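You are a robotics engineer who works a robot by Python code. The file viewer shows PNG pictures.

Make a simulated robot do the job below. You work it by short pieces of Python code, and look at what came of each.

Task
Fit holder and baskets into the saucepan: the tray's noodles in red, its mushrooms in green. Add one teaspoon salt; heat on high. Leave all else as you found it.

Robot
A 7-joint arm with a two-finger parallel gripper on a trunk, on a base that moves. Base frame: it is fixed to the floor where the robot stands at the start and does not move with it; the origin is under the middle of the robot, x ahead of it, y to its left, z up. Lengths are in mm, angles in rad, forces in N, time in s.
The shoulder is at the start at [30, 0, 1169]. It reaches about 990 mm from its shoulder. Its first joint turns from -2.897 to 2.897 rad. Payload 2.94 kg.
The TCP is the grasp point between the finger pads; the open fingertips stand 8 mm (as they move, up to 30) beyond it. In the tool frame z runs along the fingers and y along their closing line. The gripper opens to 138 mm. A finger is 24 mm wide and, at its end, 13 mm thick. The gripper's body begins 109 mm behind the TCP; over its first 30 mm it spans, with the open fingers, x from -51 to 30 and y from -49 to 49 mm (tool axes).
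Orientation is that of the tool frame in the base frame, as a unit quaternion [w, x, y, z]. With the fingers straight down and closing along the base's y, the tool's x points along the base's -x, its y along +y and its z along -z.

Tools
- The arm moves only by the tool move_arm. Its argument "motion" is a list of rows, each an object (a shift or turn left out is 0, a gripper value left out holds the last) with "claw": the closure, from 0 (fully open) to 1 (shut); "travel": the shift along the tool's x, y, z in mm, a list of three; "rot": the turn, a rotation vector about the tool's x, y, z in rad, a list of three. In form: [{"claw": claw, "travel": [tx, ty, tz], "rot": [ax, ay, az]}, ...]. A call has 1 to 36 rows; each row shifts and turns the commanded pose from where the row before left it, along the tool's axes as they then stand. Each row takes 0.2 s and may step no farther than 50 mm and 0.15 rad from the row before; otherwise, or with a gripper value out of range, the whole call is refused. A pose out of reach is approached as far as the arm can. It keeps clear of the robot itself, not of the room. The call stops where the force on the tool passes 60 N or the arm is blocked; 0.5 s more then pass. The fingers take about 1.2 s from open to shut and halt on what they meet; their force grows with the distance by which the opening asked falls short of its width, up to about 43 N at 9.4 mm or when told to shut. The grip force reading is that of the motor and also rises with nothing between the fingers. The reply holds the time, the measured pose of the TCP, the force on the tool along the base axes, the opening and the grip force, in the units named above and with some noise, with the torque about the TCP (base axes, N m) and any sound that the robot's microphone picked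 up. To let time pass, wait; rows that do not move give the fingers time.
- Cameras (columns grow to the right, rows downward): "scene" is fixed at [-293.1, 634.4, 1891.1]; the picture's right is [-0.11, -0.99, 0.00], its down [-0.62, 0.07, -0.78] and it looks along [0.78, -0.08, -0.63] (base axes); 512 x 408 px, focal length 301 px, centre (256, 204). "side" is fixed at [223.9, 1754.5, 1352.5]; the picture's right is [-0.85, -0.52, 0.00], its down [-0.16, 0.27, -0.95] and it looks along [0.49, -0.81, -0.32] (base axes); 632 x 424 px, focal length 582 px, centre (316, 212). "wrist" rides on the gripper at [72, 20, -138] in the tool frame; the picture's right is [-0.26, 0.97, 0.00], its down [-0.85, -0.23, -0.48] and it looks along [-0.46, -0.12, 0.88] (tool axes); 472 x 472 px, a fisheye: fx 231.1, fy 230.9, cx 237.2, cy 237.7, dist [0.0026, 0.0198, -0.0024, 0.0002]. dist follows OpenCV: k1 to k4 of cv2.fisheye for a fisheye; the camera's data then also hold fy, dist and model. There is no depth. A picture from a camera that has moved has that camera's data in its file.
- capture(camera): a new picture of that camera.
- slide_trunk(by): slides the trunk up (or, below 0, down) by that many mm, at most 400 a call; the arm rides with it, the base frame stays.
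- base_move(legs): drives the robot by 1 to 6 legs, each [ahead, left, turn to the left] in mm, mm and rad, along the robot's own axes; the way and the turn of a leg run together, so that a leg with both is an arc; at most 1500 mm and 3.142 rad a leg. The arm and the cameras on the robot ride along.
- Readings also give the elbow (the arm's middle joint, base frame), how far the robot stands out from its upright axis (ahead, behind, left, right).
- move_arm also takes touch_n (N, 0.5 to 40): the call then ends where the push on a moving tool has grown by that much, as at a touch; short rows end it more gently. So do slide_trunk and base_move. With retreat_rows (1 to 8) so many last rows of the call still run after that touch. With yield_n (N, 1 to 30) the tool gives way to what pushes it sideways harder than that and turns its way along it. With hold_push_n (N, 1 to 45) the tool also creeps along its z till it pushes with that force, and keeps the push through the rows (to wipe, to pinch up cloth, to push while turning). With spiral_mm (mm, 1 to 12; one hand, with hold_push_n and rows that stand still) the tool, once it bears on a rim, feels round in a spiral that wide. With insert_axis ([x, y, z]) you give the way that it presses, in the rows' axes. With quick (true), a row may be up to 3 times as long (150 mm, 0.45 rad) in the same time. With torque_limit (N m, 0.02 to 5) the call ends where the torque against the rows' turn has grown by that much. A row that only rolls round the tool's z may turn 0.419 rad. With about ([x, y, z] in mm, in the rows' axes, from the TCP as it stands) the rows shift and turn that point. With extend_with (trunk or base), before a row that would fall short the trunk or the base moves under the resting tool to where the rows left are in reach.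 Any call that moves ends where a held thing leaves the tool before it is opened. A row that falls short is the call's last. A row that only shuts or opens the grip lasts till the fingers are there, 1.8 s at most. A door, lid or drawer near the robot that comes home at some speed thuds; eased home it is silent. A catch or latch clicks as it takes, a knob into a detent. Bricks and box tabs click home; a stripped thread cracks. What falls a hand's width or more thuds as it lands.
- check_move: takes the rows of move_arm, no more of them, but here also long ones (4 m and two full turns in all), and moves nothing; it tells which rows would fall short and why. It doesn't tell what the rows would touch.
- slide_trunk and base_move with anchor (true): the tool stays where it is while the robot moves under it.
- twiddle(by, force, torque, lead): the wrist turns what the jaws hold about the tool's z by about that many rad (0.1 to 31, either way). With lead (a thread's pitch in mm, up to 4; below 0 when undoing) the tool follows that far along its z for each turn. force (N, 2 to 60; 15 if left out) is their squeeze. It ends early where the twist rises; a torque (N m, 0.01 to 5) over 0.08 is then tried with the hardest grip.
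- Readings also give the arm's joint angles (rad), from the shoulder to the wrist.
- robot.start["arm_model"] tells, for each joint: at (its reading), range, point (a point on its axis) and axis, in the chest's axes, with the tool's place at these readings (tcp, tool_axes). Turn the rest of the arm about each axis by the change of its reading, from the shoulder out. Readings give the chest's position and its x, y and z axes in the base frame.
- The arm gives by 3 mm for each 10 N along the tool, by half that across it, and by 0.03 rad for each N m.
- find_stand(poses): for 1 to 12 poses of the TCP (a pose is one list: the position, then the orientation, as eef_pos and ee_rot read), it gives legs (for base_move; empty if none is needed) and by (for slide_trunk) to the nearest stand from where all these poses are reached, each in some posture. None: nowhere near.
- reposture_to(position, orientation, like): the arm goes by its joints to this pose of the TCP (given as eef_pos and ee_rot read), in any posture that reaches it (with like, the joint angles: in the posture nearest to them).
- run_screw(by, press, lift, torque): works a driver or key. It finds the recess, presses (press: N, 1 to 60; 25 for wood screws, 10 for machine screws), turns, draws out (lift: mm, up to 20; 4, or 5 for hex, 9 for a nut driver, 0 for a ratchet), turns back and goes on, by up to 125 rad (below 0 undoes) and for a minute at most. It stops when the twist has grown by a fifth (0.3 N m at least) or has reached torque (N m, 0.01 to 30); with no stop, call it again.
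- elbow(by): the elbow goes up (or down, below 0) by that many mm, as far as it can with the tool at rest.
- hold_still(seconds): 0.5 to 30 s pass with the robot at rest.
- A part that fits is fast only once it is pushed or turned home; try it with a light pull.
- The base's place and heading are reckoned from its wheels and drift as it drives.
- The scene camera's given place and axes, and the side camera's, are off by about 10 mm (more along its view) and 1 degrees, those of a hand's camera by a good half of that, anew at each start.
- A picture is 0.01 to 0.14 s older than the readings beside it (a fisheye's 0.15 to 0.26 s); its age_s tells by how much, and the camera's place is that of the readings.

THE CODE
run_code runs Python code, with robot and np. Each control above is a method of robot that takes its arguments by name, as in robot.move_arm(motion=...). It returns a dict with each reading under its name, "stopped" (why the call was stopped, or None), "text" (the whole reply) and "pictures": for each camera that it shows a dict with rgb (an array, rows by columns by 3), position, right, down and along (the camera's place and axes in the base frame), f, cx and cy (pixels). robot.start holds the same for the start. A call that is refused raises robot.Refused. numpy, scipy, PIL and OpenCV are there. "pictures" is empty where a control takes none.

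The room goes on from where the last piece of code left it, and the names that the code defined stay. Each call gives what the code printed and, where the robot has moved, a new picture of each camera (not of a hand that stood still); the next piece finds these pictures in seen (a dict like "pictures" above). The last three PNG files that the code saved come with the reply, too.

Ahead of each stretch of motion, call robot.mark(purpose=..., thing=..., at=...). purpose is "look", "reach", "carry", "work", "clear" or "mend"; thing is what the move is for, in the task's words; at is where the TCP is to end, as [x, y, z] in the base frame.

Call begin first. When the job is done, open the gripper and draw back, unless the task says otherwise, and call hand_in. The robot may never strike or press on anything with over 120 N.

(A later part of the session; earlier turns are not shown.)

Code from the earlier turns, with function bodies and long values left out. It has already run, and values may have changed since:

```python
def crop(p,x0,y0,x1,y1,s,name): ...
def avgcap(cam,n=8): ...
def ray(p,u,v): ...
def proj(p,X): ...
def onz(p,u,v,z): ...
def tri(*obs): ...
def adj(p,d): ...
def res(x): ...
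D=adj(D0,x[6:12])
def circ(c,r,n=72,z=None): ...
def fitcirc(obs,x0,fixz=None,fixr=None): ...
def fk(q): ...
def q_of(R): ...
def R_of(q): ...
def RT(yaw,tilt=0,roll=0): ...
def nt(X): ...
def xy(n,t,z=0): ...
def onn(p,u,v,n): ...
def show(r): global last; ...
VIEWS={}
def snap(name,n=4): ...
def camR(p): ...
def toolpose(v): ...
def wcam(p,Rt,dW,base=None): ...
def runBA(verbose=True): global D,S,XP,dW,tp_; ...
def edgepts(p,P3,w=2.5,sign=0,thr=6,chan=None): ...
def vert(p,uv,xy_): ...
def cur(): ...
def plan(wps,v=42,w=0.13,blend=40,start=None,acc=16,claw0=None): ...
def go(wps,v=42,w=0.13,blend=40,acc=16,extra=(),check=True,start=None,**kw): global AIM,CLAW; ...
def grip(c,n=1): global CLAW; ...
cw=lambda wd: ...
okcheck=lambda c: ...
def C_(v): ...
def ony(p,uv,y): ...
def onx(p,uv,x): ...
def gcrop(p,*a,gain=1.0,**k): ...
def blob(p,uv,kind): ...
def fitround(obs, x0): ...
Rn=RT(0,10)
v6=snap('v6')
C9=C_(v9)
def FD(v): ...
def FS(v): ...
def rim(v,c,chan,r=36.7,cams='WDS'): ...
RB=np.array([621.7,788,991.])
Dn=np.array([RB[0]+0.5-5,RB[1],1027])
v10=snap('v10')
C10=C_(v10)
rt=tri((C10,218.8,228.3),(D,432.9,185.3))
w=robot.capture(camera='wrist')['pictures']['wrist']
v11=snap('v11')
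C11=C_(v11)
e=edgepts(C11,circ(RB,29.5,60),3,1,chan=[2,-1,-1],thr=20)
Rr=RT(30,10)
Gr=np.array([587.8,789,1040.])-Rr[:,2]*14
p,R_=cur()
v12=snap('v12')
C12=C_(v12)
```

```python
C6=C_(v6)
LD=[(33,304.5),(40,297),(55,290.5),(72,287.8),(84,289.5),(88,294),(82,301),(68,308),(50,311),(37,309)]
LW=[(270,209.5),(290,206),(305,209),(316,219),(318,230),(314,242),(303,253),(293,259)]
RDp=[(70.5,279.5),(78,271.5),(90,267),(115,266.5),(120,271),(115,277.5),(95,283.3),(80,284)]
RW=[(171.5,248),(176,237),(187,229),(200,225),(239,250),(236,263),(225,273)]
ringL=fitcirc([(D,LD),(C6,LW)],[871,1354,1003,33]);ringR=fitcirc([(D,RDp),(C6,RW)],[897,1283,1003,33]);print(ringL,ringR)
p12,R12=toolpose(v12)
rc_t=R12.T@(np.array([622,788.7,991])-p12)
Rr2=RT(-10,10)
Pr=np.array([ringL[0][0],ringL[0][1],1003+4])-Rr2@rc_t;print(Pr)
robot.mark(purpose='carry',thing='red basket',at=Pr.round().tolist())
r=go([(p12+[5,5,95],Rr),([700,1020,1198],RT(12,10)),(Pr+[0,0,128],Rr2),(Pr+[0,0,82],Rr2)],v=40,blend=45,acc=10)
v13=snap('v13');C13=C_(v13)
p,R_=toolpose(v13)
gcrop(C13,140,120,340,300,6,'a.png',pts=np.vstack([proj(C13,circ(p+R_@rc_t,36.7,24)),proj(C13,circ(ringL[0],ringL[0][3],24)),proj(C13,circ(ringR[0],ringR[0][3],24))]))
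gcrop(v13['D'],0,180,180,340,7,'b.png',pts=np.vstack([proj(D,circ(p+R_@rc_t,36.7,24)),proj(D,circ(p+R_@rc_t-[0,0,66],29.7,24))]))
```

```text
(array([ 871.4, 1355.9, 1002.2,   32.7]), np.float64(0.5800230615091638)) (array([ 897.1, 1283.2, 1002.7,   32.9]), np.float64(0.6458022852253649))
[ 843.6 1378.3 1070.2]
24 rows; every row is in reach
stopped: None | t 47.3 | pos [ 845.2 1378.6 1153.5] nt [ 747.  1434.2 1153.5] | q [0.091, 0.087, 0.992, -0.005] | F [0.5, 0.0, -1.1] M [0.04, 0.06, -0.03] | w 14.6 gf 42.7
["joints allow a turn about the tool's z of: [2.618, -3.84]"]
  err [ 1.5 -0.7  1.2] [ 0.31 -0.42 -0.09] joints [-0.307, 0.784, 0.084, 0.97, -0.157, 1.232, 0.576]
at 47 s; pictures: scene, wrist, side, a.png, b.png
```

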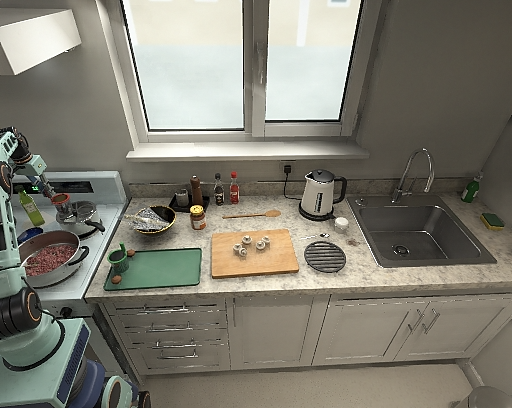

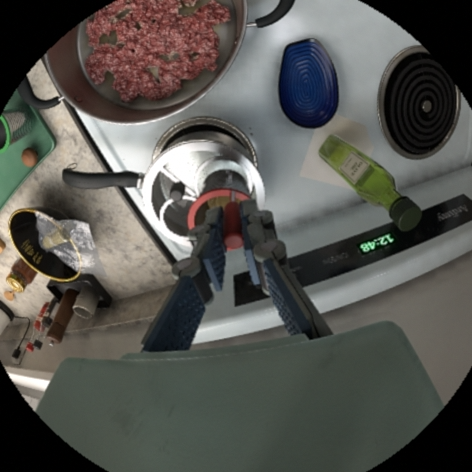

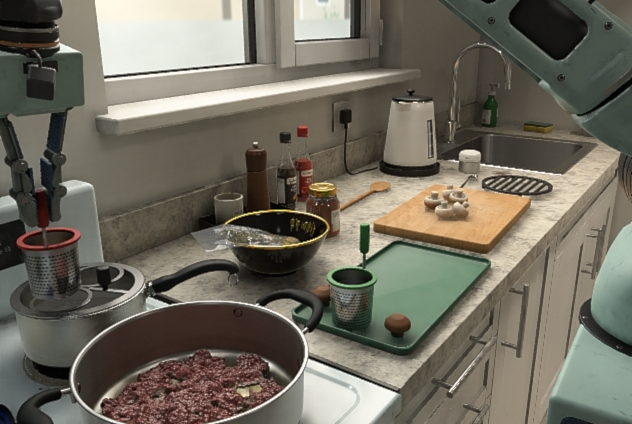

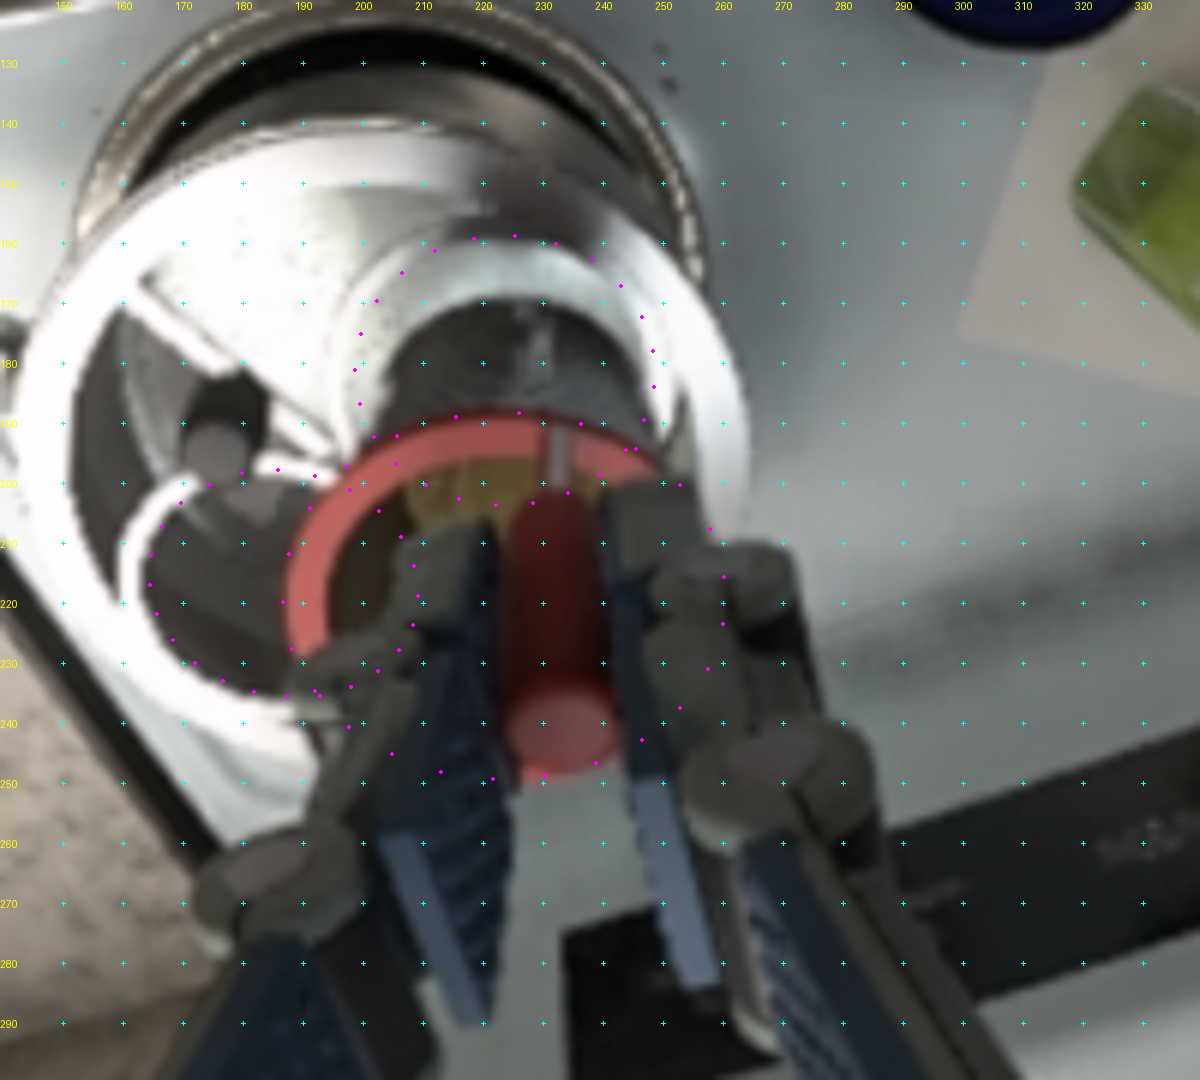

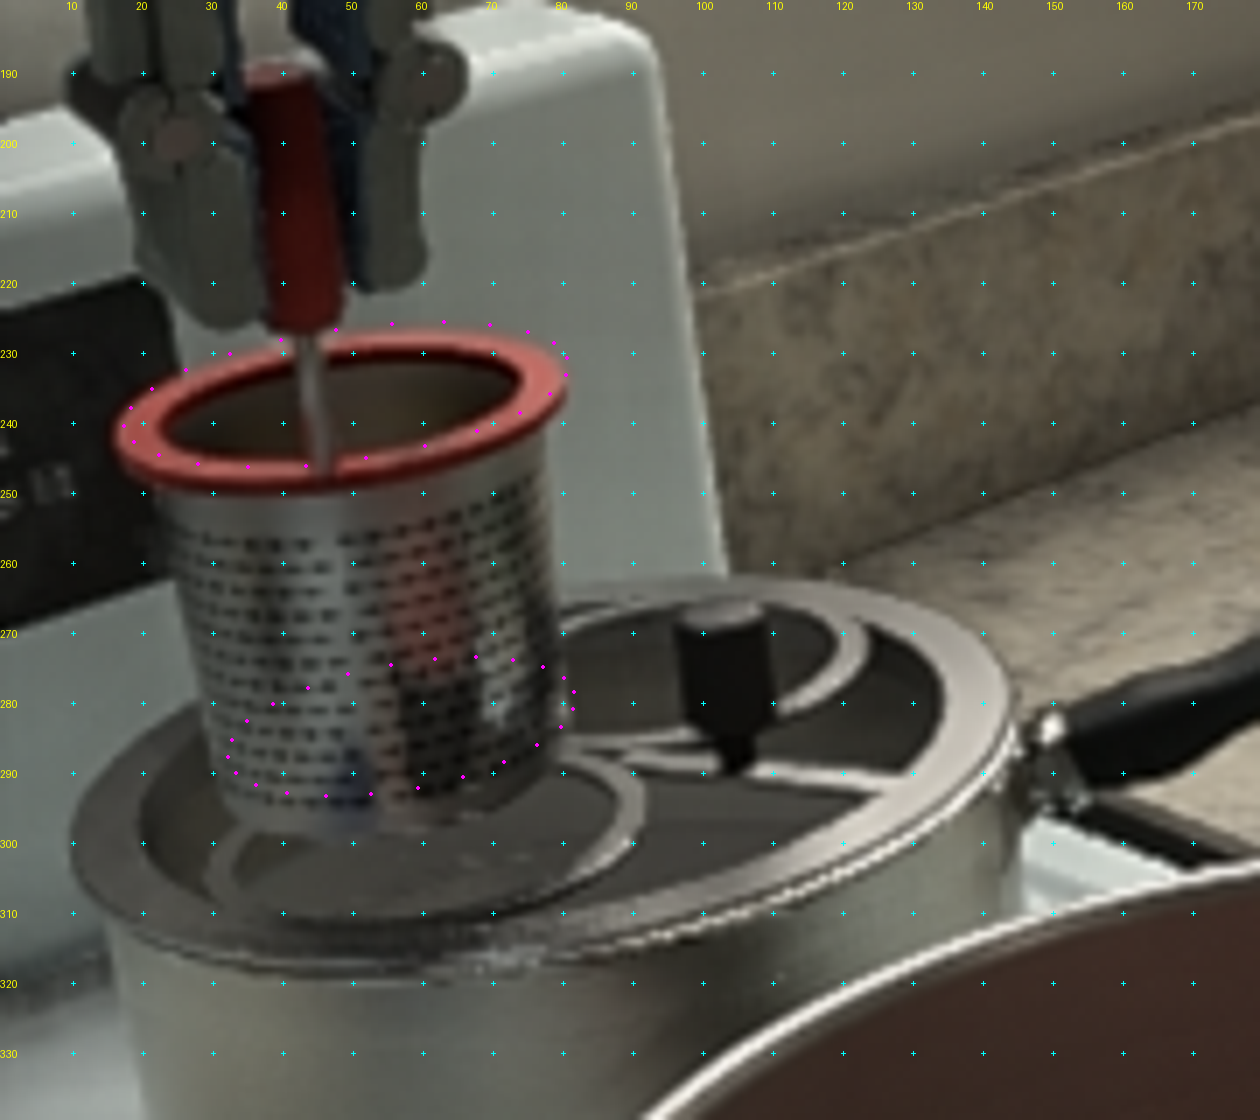

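```python
bc=p+R_@rc_t;print(bc,ringL[0])
gcrop(avgcap('wrist',10)[0],20,260,130,370,10,'c.png',gain=2.0)
d=ringL[0][:3]-bc; d[2]=0; d+=[-0.8,-0.8,0];print(d)
r=go([(p+d+[0,0,-8],Rr2),(p+d+[0,0,-90],Rr2)],v=5,acc=6,blend=3,touch_n=4)
v14=snap('v14');C14=C_(v14)
gcrop(C14,120,110,320,290,6,'a.png')
gcrop(v14['D'],0,200,180,360,7,'b.png')
```

```text
[ 873.4 1355.6 1090.3] [ 871.4 1355.9 1002.2   32.7]
[-2.7 -0.4  0. ]
19 rows; every row is in reach
stopped: stopped in row 19: the force on the tool changed by as much as was asked; the commanded pose now lies on the row's line, as far along as the tool got | t 51.6 | pos [ 844.8 1379.  1072.6] nt [ 746.5 1434.6 1072.6] | q [0.086, 0.087, 0.992, -0.009] | F [-0.3, 0.6, 0.6] M [0.04, -0.01, -0.01] | w 14.6 gf 42.9
["joints allow a turn about the tool's z of: [2.793, -4.014]", "stopped in row 19: the force on the tool changed by as much as was asked; the commanded pose now lies on the row's line, as far along as the tool got"]
  err [1.8 1.  8.6] [-0.11  0.11 -0.04] joints [-0.312, 0.841, 0.072, 1.1, -0.164, 1.058, 0.599]
at 52 s; pictures: scene, wrist, side, c.png, a.png, b.png
```

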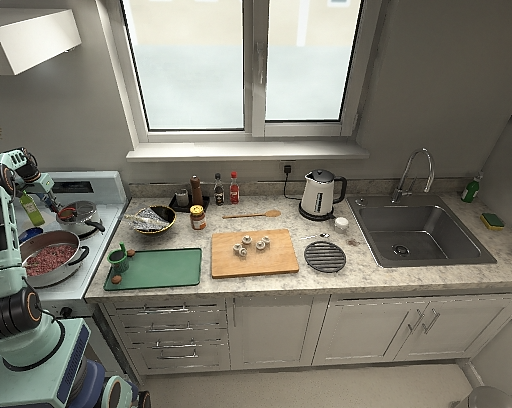

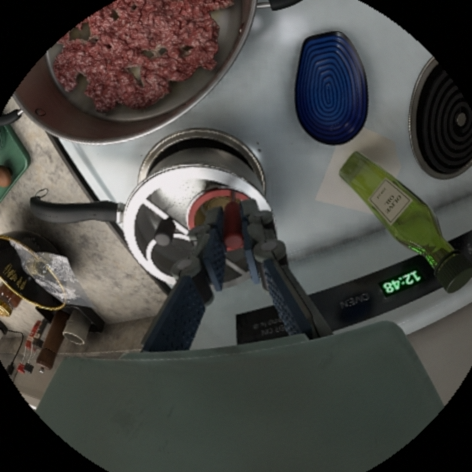

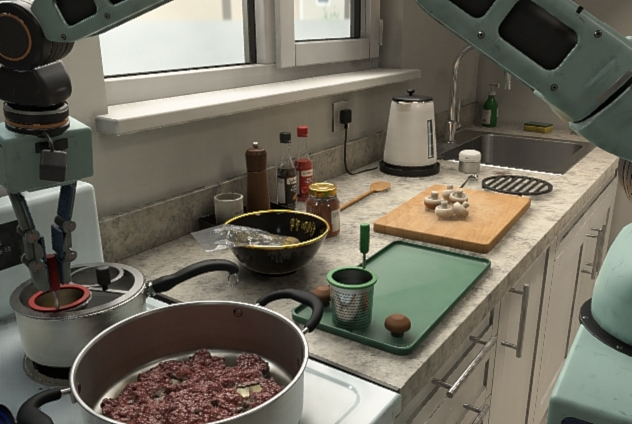

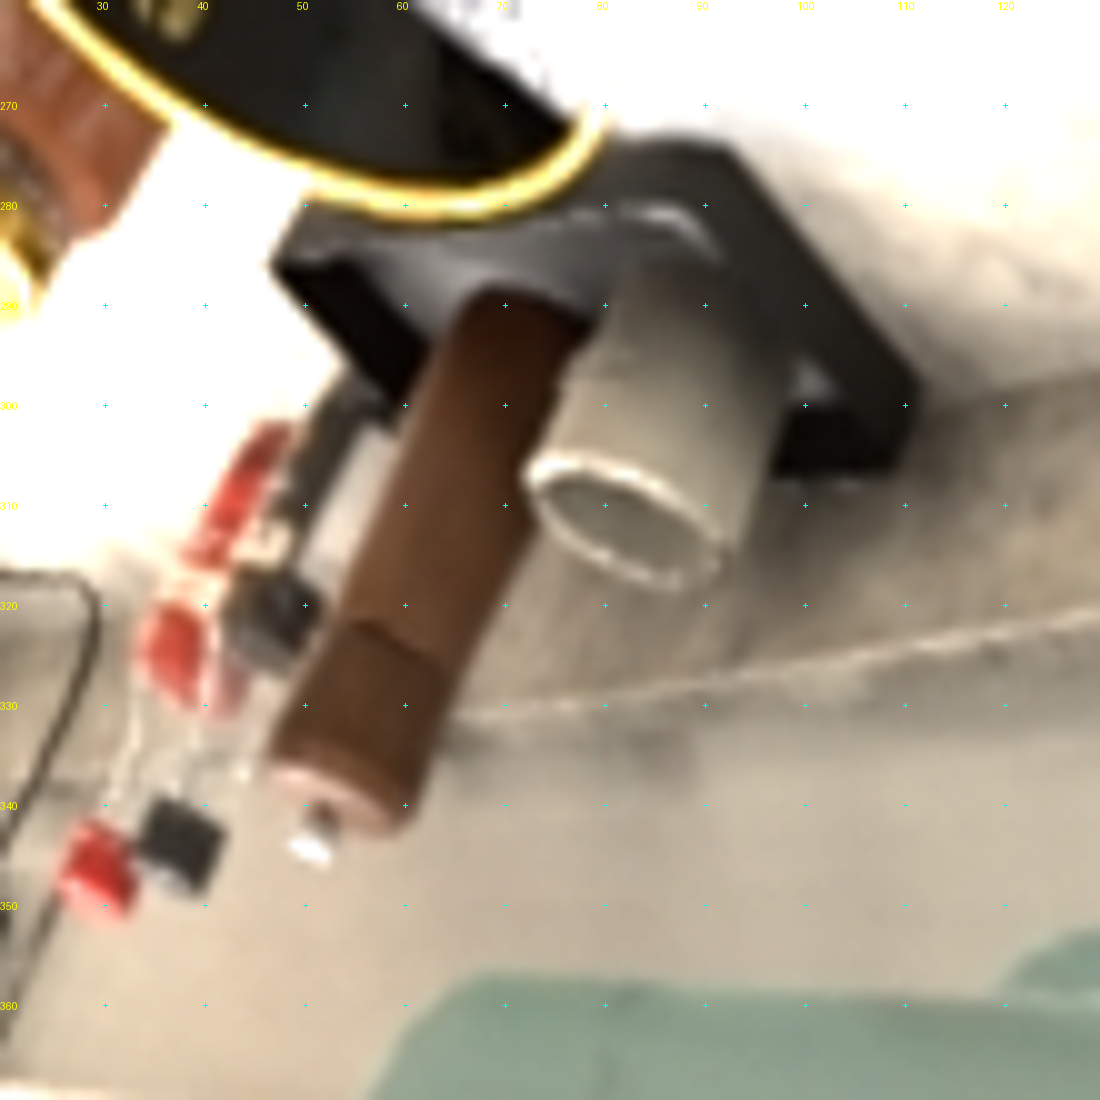

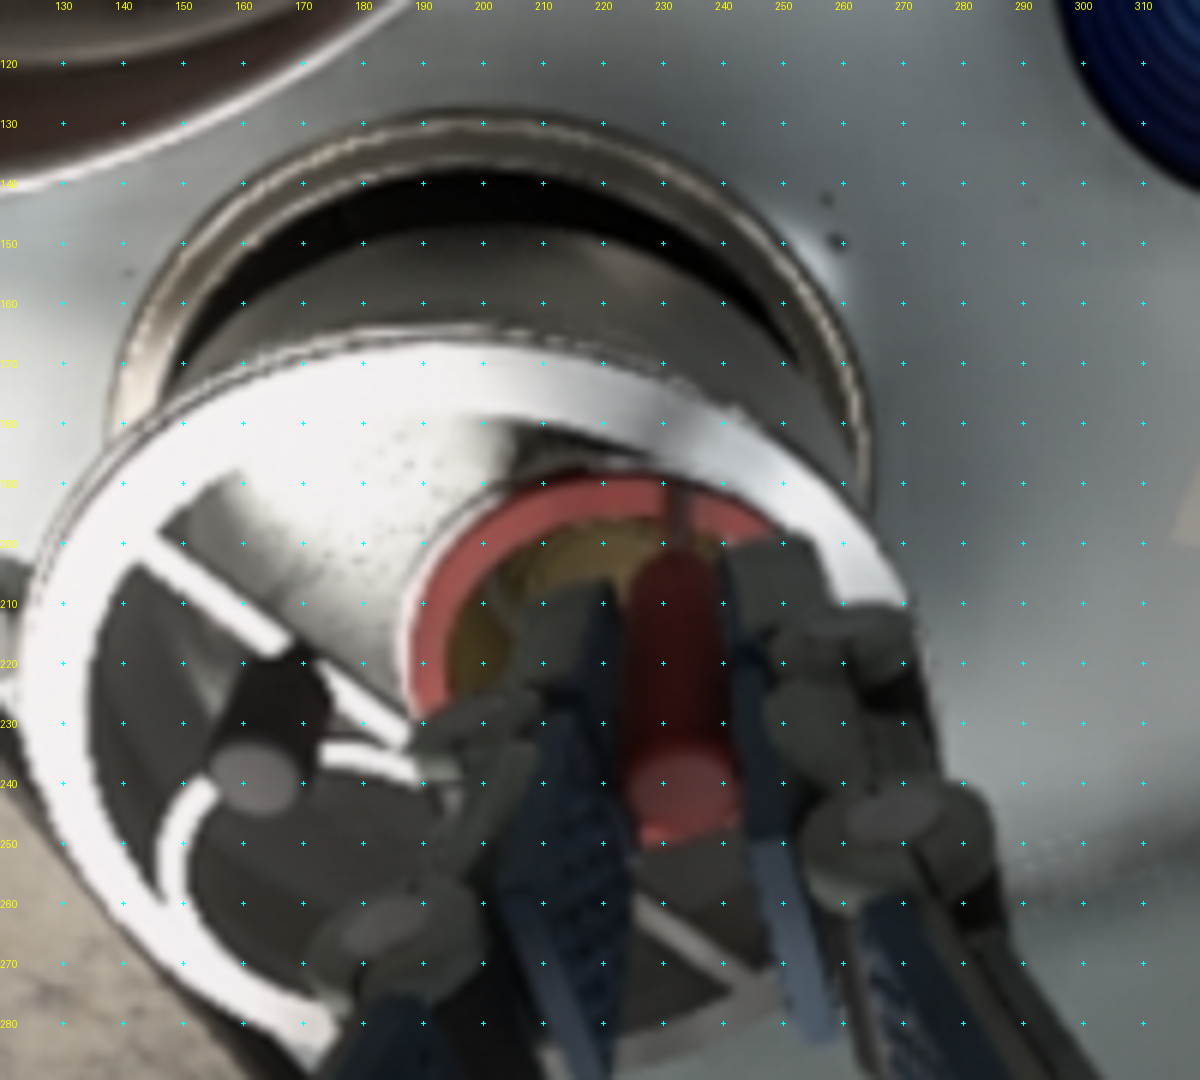

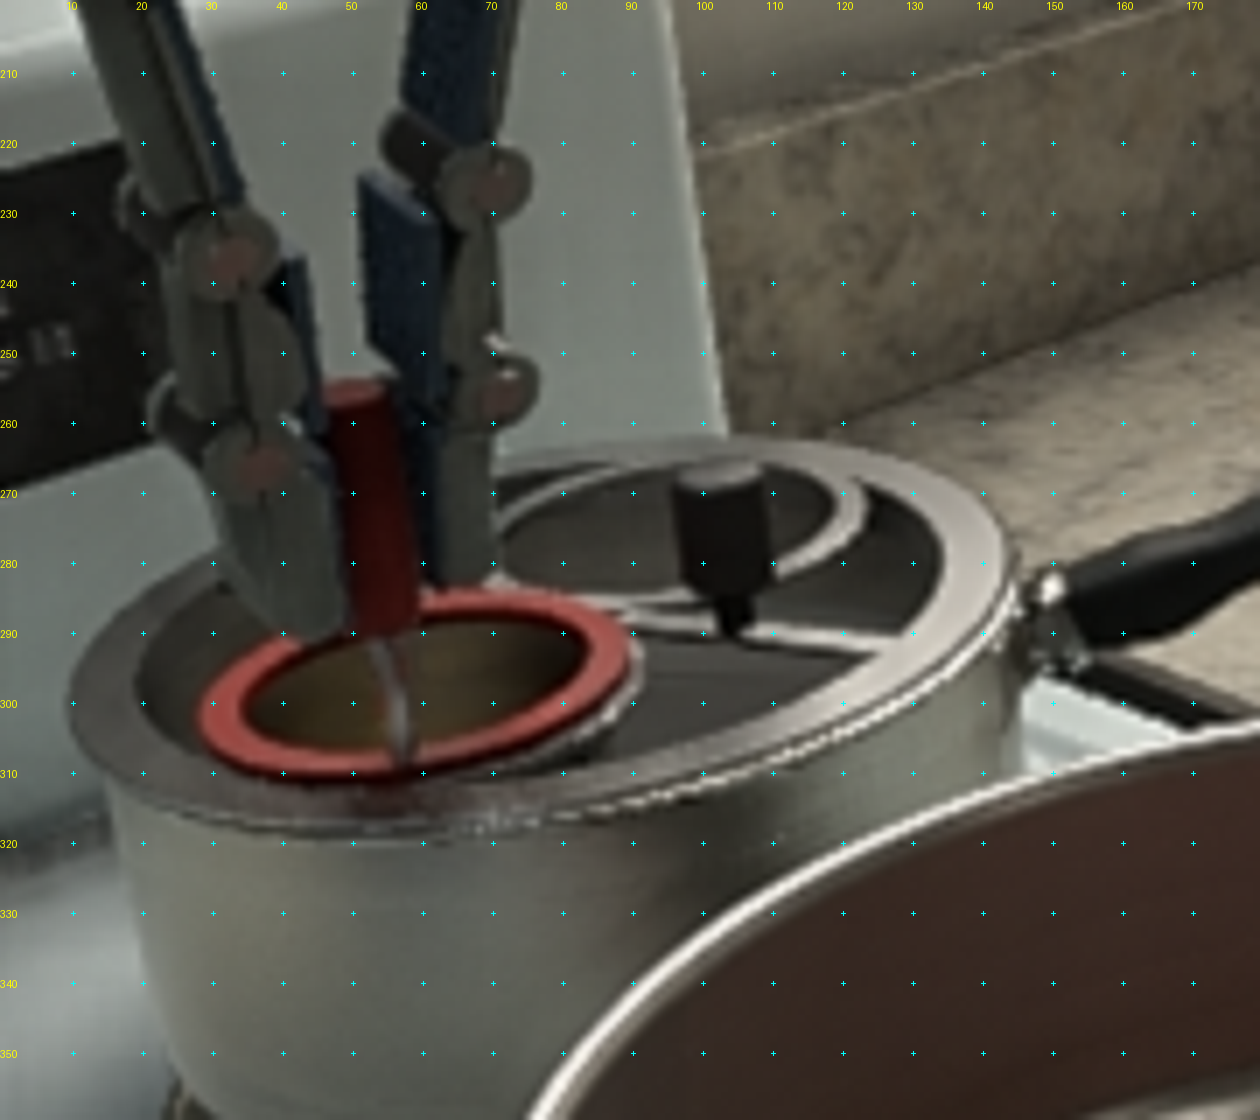

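```python
for nme in ('v10','v11','v12','v9'): VIEWS[nme]['C']=C_(VIEWS[nme])
def blobr(c,X,kind,rmax):
    q=proj(c,X);b=blob(c,q,kind);return b[np.linalg.norm(b-q,axis=1)<rmax]
Sx=FS(v12)
m2=fitround([(C11,blobr(C11,[664,1041,935],'m',16)),(C12,blobr(C12,[664,1041,935],'m',14)),(C9,blobr(C9,[664,1041,935],'m',16)),(C13,blobr(C13,[664,1041,935],'m',13))],[664,1041,935,8,10.5]);print('m2',m2)
m1=fitround([(C12,blobr(C12,[526,1066,935],'m',16)),(FD(v12),blobr(FD(v12),[526,1066,935],'m',16)),(Sx,blobr(Sx,[526,1066,935],'m',8))],[526,1066,935,8,10.5]);print('m1',m1)
gf=rim(v12,[599,1067,990],[-1,2,-1]);print(gf, tri((C12,433.5,285.5),(D,364.3,223.5)))
def ext(w): return np.interp(w,[0,45,70,100,138],[30,29.5,27,21,8])
def box(x0,x1,y0,y1,z0,z1,s=6):
    g=[np.linspace(a,b,max(2,int(abs(b-a)/s)+1)) for a,b in ((x0,x1),(y0,y1),(z0,z1))]
    return np.stack(np.meshgrid(*g),-1).reshape(-1,3)
def hand(w):
    e=ext(w);h=w/2;L=[]
    f=[box(-12,12,h,h+13,e-34,e),box(-15,15,h+8,h+22,e-43,e-29),box(-12,12,h,h+17,e-72,e-38),box(-15,15,h+10,h+26,e-81,e-65)]
    for t in np.linspace(0,1,8): f.append(box(-12,12,-10,8,0,1)+(1-t)*np.array([0,h+18,e-73])+t*np.array([0,35,-112]))
    f=np.vstack(f)
    a=np.linspace(0,2*np.pi,16)
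    return {'fingers':np.vstack([f,f*[1,-1,1]]),'body':box(-51,30,-49,49,-178,-109,10),'cam':np.vstack([box(58,97,3,39,-167,-128,9),box(30,60,5,25,-160,-150,9)]),
            'wrist':np.vstack([np.c_[45*np.cos(a),45*np.sin(a),np.full(16,z)] for z in np.linspace(-320,-180,8)])}
def cyl(c,r,z0,z1):
    def f(P):
        dr=np.hypot(P[:,0]-c[0],P[:,1]-c[1])-r;dz=np.maximum(z0-P[:,2],P[:,2]-z1)
        return np.hypot(np.maximum(dr,0),np.maximum(dz,0))+np.minimum(np.maximum(dr,dz),0)
    return f
def clear(wps,obst,start=None,held=None,claw0=None,wfix=None,blend=40):
    rows,poses=plan(wps,v=8,w=8*0.13/40,blend=blend,start=start,acc=8,claw0=claw0);out={}
    for i,(row,(p,R_)) in enumerate(zip(rows,poses)):
        H=hand(138*(1-row['claw']) if wfix is None else wfix)
        if held is not None:H['held']=held
        for hn,Ph_ in H.items():
            Pw=Ph_@R_.T+p
            for on,f in obst.items():
                d=f(Pw).min()
                if on not in out or d<out[on][0]: out[on]=(round(float(d),1),hn,round(i/len(rows),2))
    return out
GB=np.array([599.8,1067,991.]);GH=np.array([597,1033.5,1062.])
OB={'gb':cyl(GB,37,900,992),'gh':cyl(GH,7,990,1063),'bowl':cyl([812,960],98,900,995),'bag':cyl([830,1080],50,900,1015),'rh':cyl([847,1379],7,1000,1081),'big':cyl([638,1352],128,900,1000),'bigh':cyl([585,1215],45,960,1020),'panh':cyl([745,1165],20,980,1025)}
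Rm=RT(-22,0);Rd=RT(-90,0)
M2=np.array([*m2[0][:2],953.5]);M1=np.array([*m1[0][:2],953.5]);DG=np.array([GB[0],GB[1]+1,1025])
p,R_=cur()
wA=[(p+[-10,0,75],R_,cw(42)),(M2+[8,12,175],Rm,cw(54)),(M2+[0,0,70],Rm),(M2,Rm,cw(52))]
print(clear(wA,OB,claw0=cw(40)))
mush=np.vstack([circ([0,0,18.5],18.7,16),circ([0,0,35],9,8)])
wB=[(M2+[0,0,55],Rm),([660,1078,1045],RT(-62,0)),(DG+[0,0,22],Rd),(DG,Rd)]
print(clear(wB,OB,start=(M2,Rm),held=mush,wfix=36,blend=25))
wC=[(DG+[0,0,15],Rd),([545,1085,1040],RT(-62,0)),(M1+[0,0,70],Rm),(M1,Rm)]
print(clear(wC,OB,start=(DG,Rd),wfix=52,blend=25))
```

```text
m2 (array([ 664.8, 1042.7,  935.7,    5.5,   13.4]), np.float64(37.7), np.float64(1.62))
m1 (array([ 524.5, 1067.9,  934.5,    8.7,   10. ]), np.float64(37.3), np.float64(1.5))
((array([ 598.3, 1069.1,  989.3,   36.7]), np.float64(0.7208378407674757)), [84, 66, 83]) (array([ 596.3, 1034. , 1061.9]), array([0.7, 0.7]))
{'gb': (25.3, 'fingers', 0.99), 'gh': (22.7, 'body', 0.99), 'bowl': (55.0, 'fingers', 0.99), 'bag': (69.1, 'body', 0.99), 'rh': (11.4, 'fingers', 0.03), 'big': (79.9, 'fingers', 0.0), 'bigh': (82.5, 'cam', 0.99), 'panh': (72.0, 'fingers', 0.92)}
{'gb': (-2.0, 'held', 0.98), 'gh': (8.1, 'fingers', 0.75), 'bowl': (52.3, 'held', 0.0), 'bag': (73.1, 'body', 0.0), 'rh': (289.0, 'cam', 0.62), 'big': (126.5, 'fingers', 0.59), 'bigh': (84.1, 'held', 0.95), 'panh': (63.4, 'fingers', 0.55)}
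{'gb': (9.8, 'fingers', 0.0), 'gh': (22.1, 'body', 0.98), 'bowl': (97.5, 'fingers', 0.0), 'bag': (133.2, 'fingers', 0.0), 'rh': (301.7, 'cam', 0.0), 'big': (117.3, 'fingers', 0.4), 'bigh': (51.9, 'fingers', 0.46), 'panh': (107.3, 'fingers', 0.0)}
at 52 s; pictures: none, as the robot has not moved
```

```python
robot.mark(purpose='clear',thing='red basket',at=(p+[-10,0,75]).round().tolist())
r=grip(cw(40))
M2=np.array([664.3,1042.3,954.5])
robot.mark(purpose='reach',thing='mushroom',at=M2.round().tolist())
p,R_=cur()
r=go([(p+[-10,0,80],R_,cw(42)),(M2+[8,12,175],Rm,cw(54)),(M2+[0,0,70],Rm),(M2,Rm,cw(52))],v=44,acc=13)
v15=snap('v15');C15=C_(v15)
gcrop(C15,140,110,340,300,6,'a.png',pts=proj(C15,circ([M2[0],M2[1],935],18.7,24)))
gcrop(v15['D'],0,200,180,360,5,'b.png')
gcrop(v15['D'],270,200,420,350,6,'c.png')
```

```text
stopped: None | t 52.4 | pos [ 844.8 1378.9 1072.5] nt [ 746.6 1434.5 1072.5] | q [0.086, 0.087, 0.992, -0.009] | F [0.0, -0.6, 0.2] M [-0.01, 0.0, -0.01] | w 39.7 gf 0.1
['mean force: [0.15, 0.04, -0.02]', "joints allow a turn about the tool's z of: [2.793, -4.014]"]
18 rows; every row is in reach
stopped: None | t 56.5 | pos [ 662.3 1041.5  957.9] nt [ 588.  1085.2  957.9] | q [0.004, 0.189, 0.982, 0.003] | F [-0.5, 0.8, 10.4] M [0.29, -0.15, 0.04] | w 51.9 gf 0.8
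["joints allow a turn about the tool's z of: [3.665, -4.014]"]
  err [-2.6 -1.1  3.3] [ 0.29 -0.51  0.08] joints [0.255, 0.63, -0.028, 1.876, 0.038, 0.628, 0.066]
at 56 s; pictures: scene, wrist, side, a.png, b.png, c.png
```

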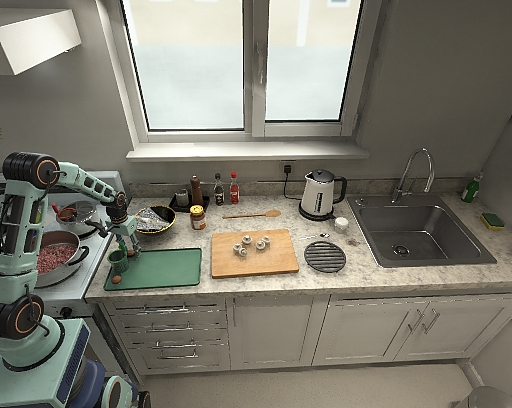

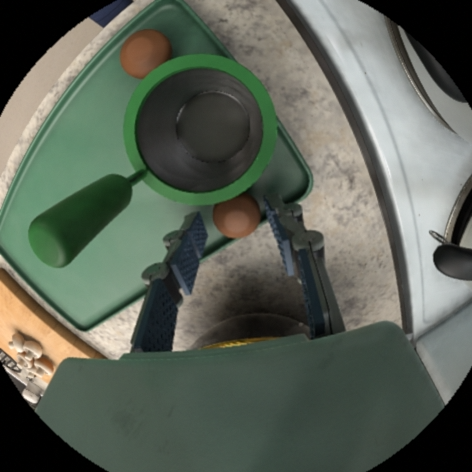

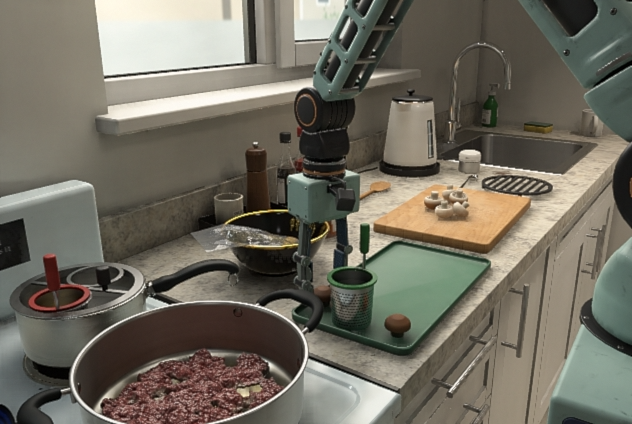

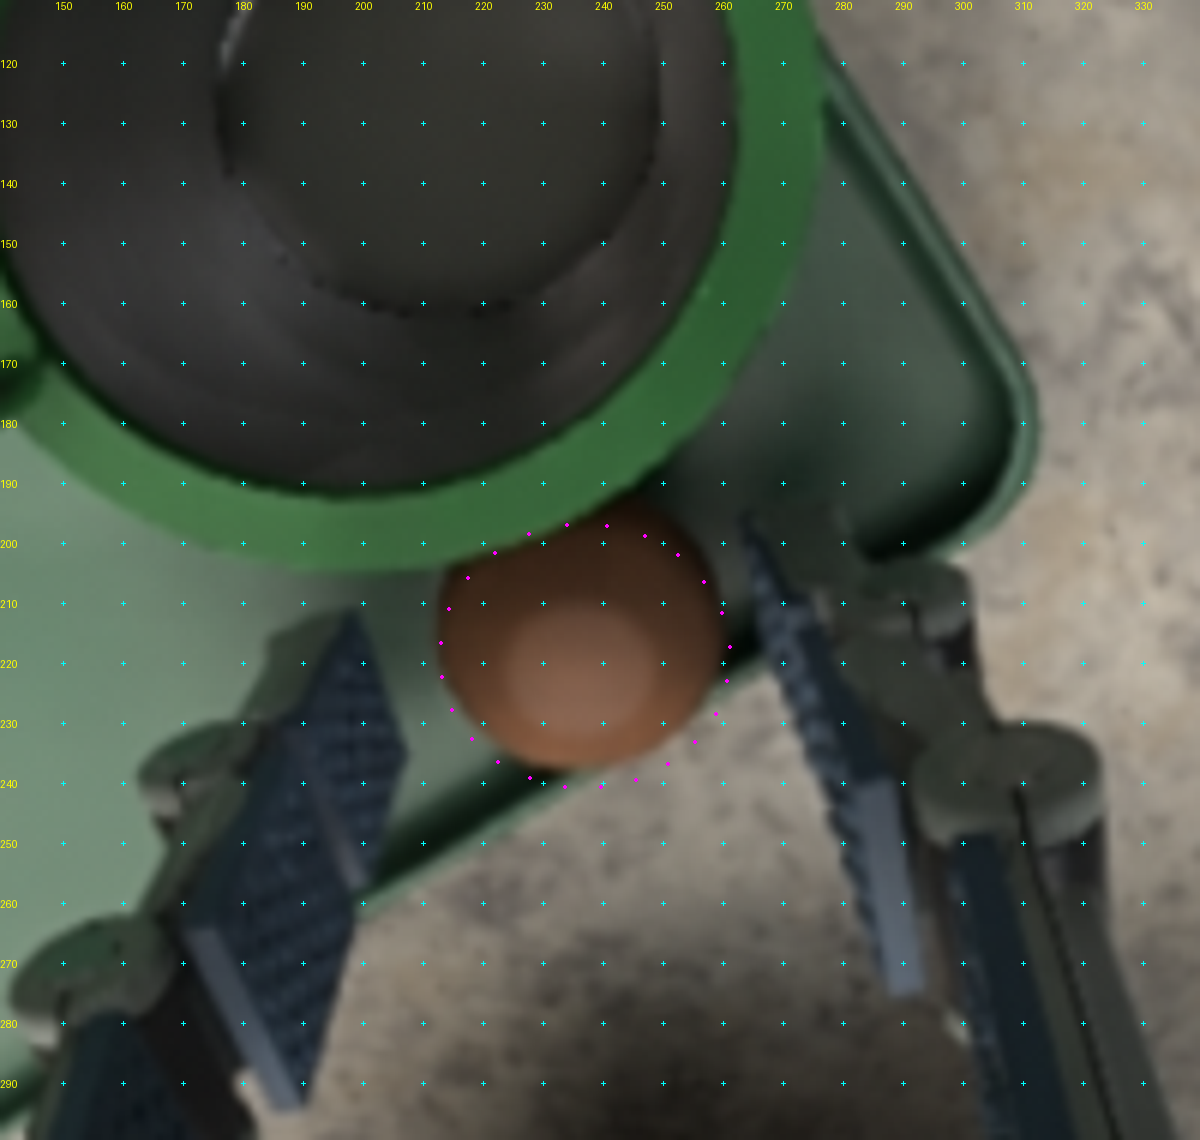

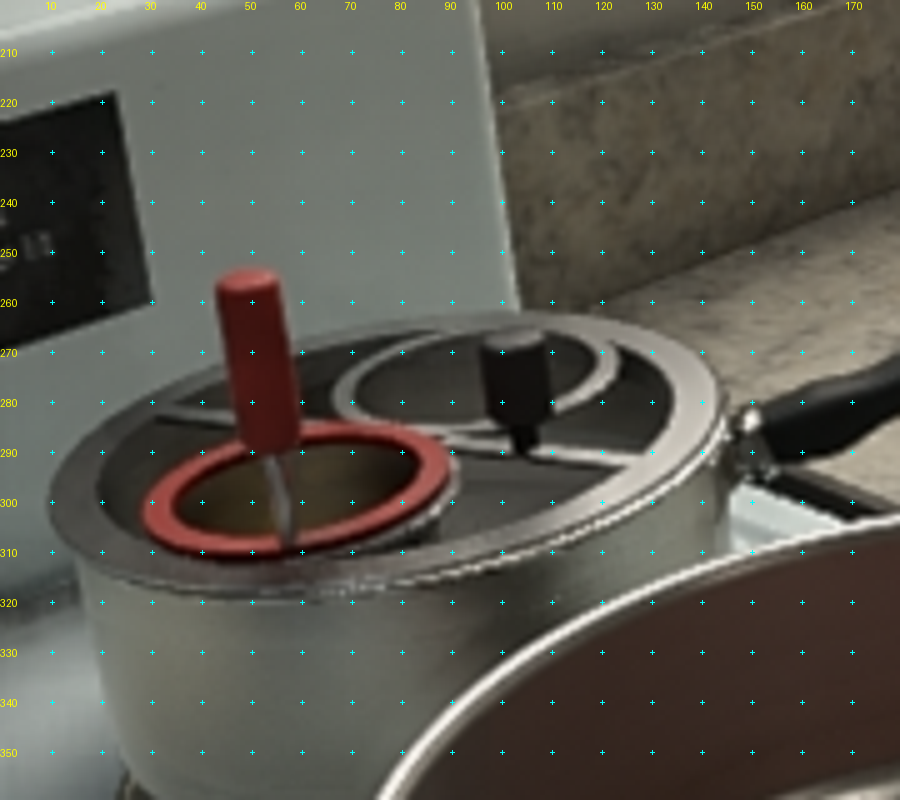

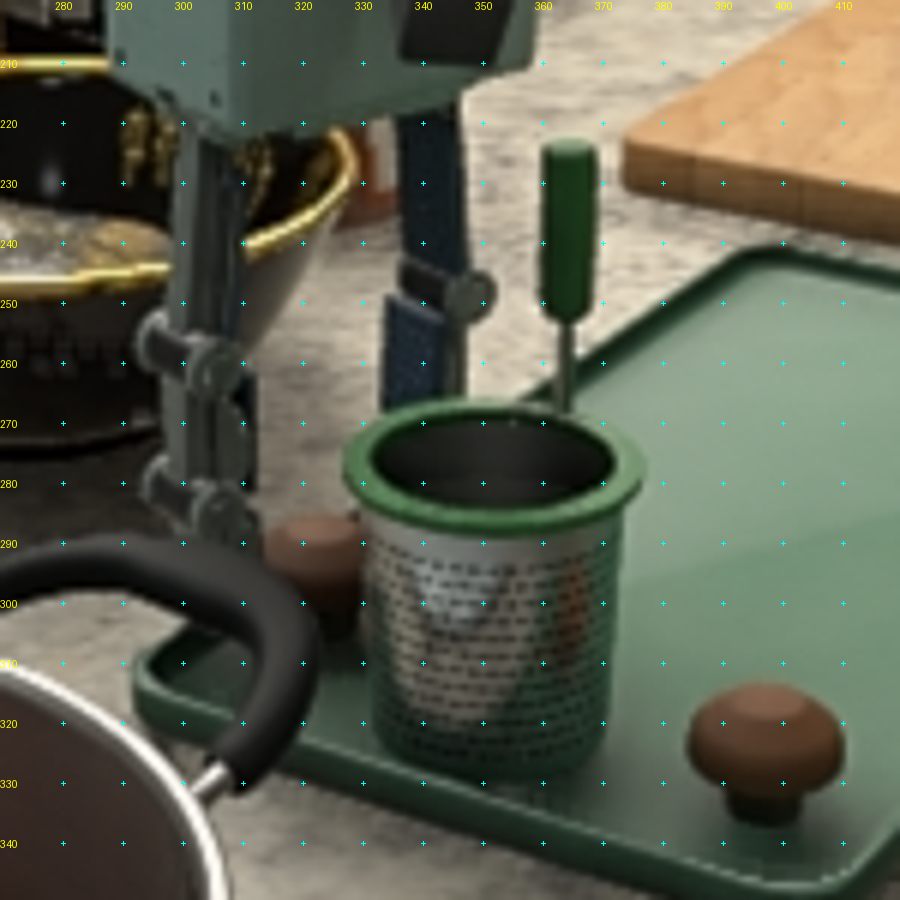

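```python
print('rim',onz(C15,265,220,928),onz(C15,228,240,928),onz(C15,300,200,928), 'top',onz(C15,236,222.5,949))
e=edgepts(C15,circ(GB,29.5,60),5,1,chan=[-1,2,-1],thr=8);gi=fitcirc([(C15,e)],[*GB,29.7],fixr=29.7);print(gi)
print('m1',tri((C15,146,53.5),(D,397.2,323.3)))
Rm2=RT(-5,0);M2b=np.array([662.3,1042,955.])
robot.mark(purpose='mend',thing='mushroom',at=M2b.round().tolist())
r=go([(AIM[0]+[0,0,6],Rm),(M2b+[0,0,5.5],RT(-10,0)),(M2b,Rm2)],v=8,w=0.11,acc=8,blend=3,start=AIM)
v16=snap('v16');C16=C_(v16)
gcrop(C16,140,110,340,300,6,'a.png',pts=proj(C16,circ([M2b[0],M2b[1],935],18.7,24)))
```

```text
rim [ 680.4 1058.5  928. ] [ 677.3 1023.2  928. ] [ 682.4 1091.   928. ] top [ 660.5 1044.3  949. ]
(array([ 597.4, 1069.2,  990.7,   29.7]), np.float64(0.5521735094471981))
m1 (array([ 522.6, 1067.7,  933.1]), array([1.4, 1.4]))
5 rows; every row is in reach
stopped: None | t 57.8 | pos [ 660.7 1040.5  955.6] nt [ 586.5 1084.1  955.6] | q [-0.001, 0.045, 0.999, -0.001] | F [-0.6, -0.2, 0.1] M [-0.03, -0.01, 0.01] | w 51.9 gf 0.1
["joints allow a turn about the tool's z of: [4.014, -3.665]"]
  err [-2.  -1.4  0.8] [-0.04  0.09 -0.29] joints [0.305, 0.632, 0.035, 1.88, -0.038, 0.632, -0.159]
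at 58 s; pictures: scene, wrist, side, a.png
```

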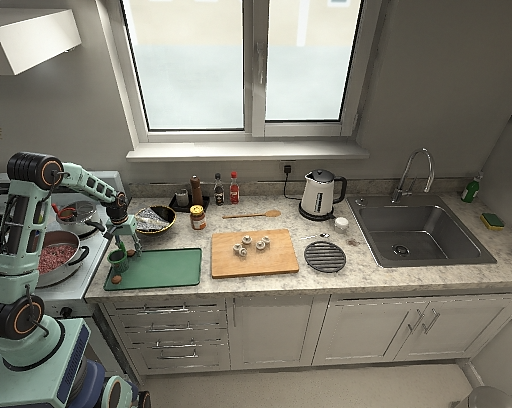

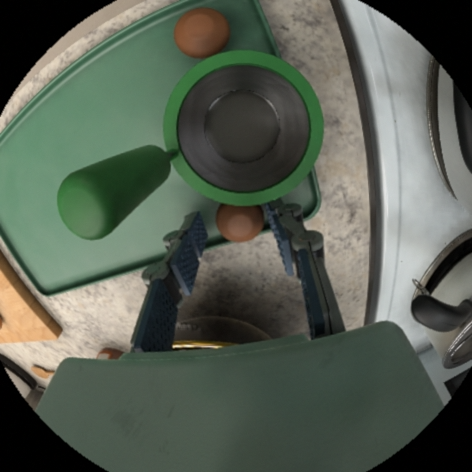

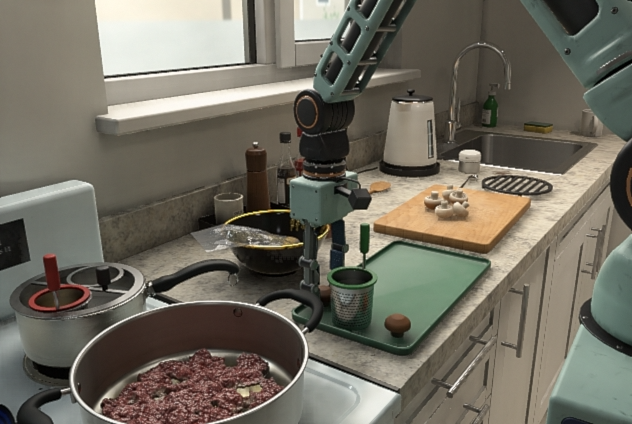

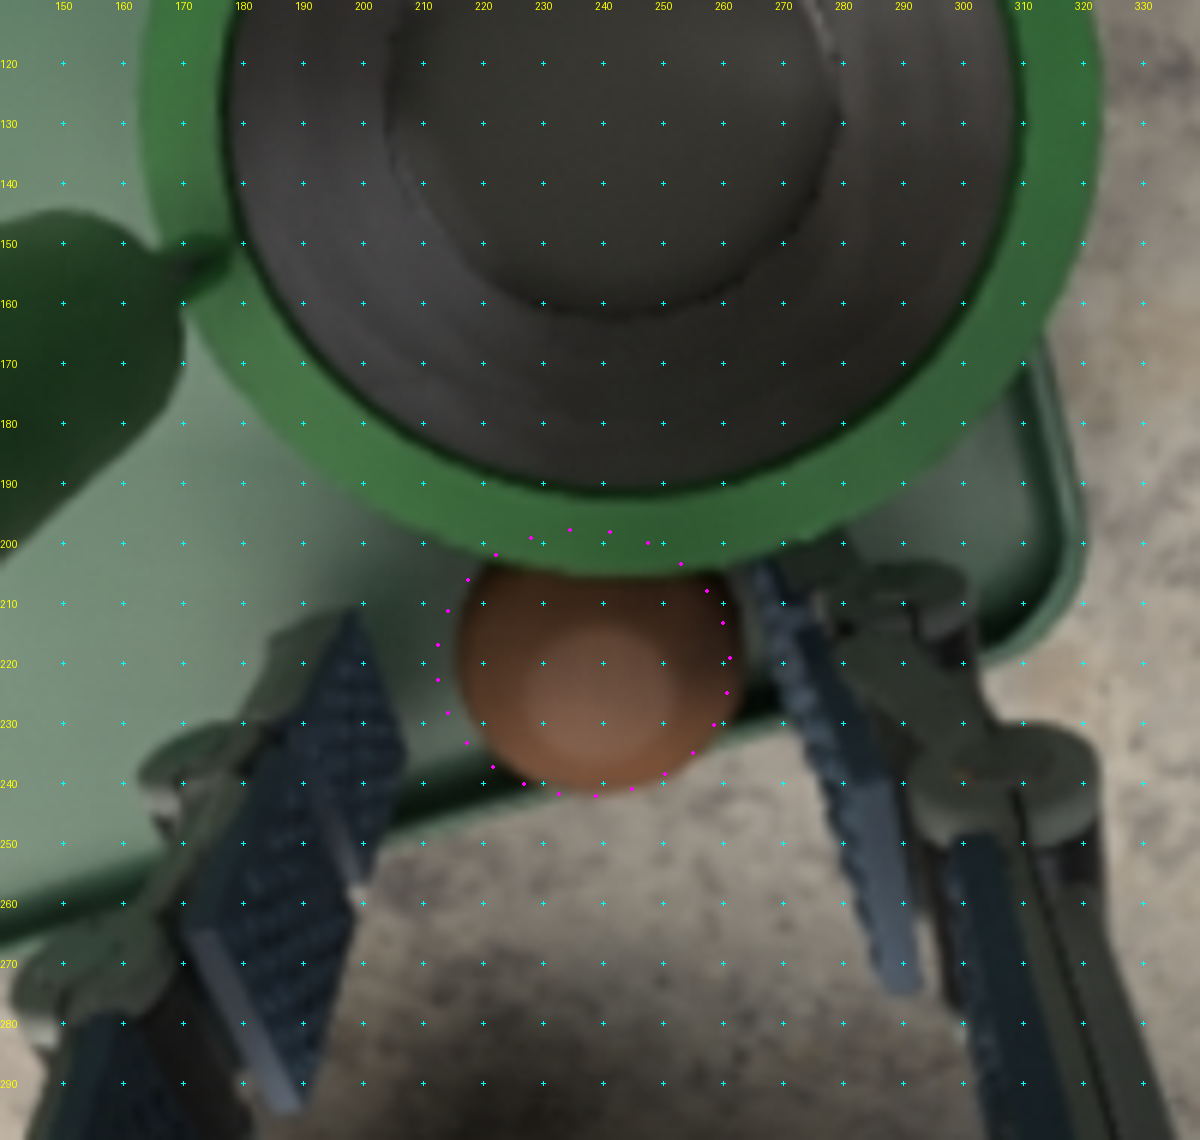

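```python
p,R_=cur()
robot.mark(purpose='reach',thing='mushroom',at=(p+[1.5,3.3,-2.3]).round().tolist())
r=go([(p+[1.5,3.3,-2.3],R_,cw(47))],v=8,acc=8,extra=[{'claw':cw(29)}])
assert 31<r['width']<40 and r['grasp_force']>15
p,R_=cur()
GB=np.array([597.8,1069.2,991.]);GH=np.array([596.3,1034.5,1062.]);DG=np.array([GB[0],GB[1]+1,1025])
OB['gb']=cyl(GB,37,900,992);OB['gh']=cyl(GH,7,990,1063)
wB=[(p+[0,0,55],RT(-15,0)),([662,1082,1047],RT(-62,0)),(DG+[0,3,24],Rd),(DG,Rd)]
print(clear(wB,OB,held=mush,wfix=36,blend=25))
robot.mark(purpose='carry',thing='mushroom',at=DG.round().tolist())
r=go(wB,v=30,w=0.14,blend=20,acc=9)
v17=snap('v17');C17=C_(v17)
gcrop(C17,140,120,340,310,6,'a.png',pts=proj(C17,circ(GB,36.7,24)))
gcrop(v17['D'],290,190,420,340,6,'b.png')
```

```text
2 rows; every row is in reach
stopped: None | t 58.5 | pos [ 662.3 1044.7  953.1] nt [ 587.8 1088.4  953.1] | q [-0.001, 0.045, 0.999, -0.001] | F [0.3, 0.2, -0.1] M [-0.02, -0.01, -0.01] | w 36.2 gf 26.4
["joints allow a turn about the tool's z of: [4.014, -3.665]"]
  err [ 0.8 -0.1 -0.2] [-0.05 -0.01 -0.03] joints [0.297, 0.637, 0.035, 1.878, -0.038, 0.628, -0.15]
{'gb': (-2.0, 'held', 0.98), 'gh': (10.1, 'held', 0.98), 'bowl': (46.5, 'fingers', 0.0), 'bag': (80.7, 'fingers', 0.51), 'rh': (285.9, 'cam', 0.66), 'big': (123.0, 'fingers', 0.61), 'bigh': (79.3, 'held', 0.9), 'panh': (60.1, 'fingers', 0.59)}
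15 rows; every row is in reach
stopped: None | t 61.8 | pos [ 597.6 1070.9 1025.9] nt [ 521.4 1110.  1025.9] | q [0.001, 0.706, 0.709, 0.001] | F [1.0, 0.0, 0.6] M [-0.01, 0.0, 0.0] | w 36.2 gf 26.1
["joints allow a turn about the tool's z of: [2.618, -5.236]"]
  err [-0.4  0.3  1.3] [ 0.03 -0.09  0.26] joints [-0.017, 0.368, -0.311, 2.1, 0.171, 0.698, 1.157]
at 62 s; pictures: scene, wrist, side, a.png, b.png
```

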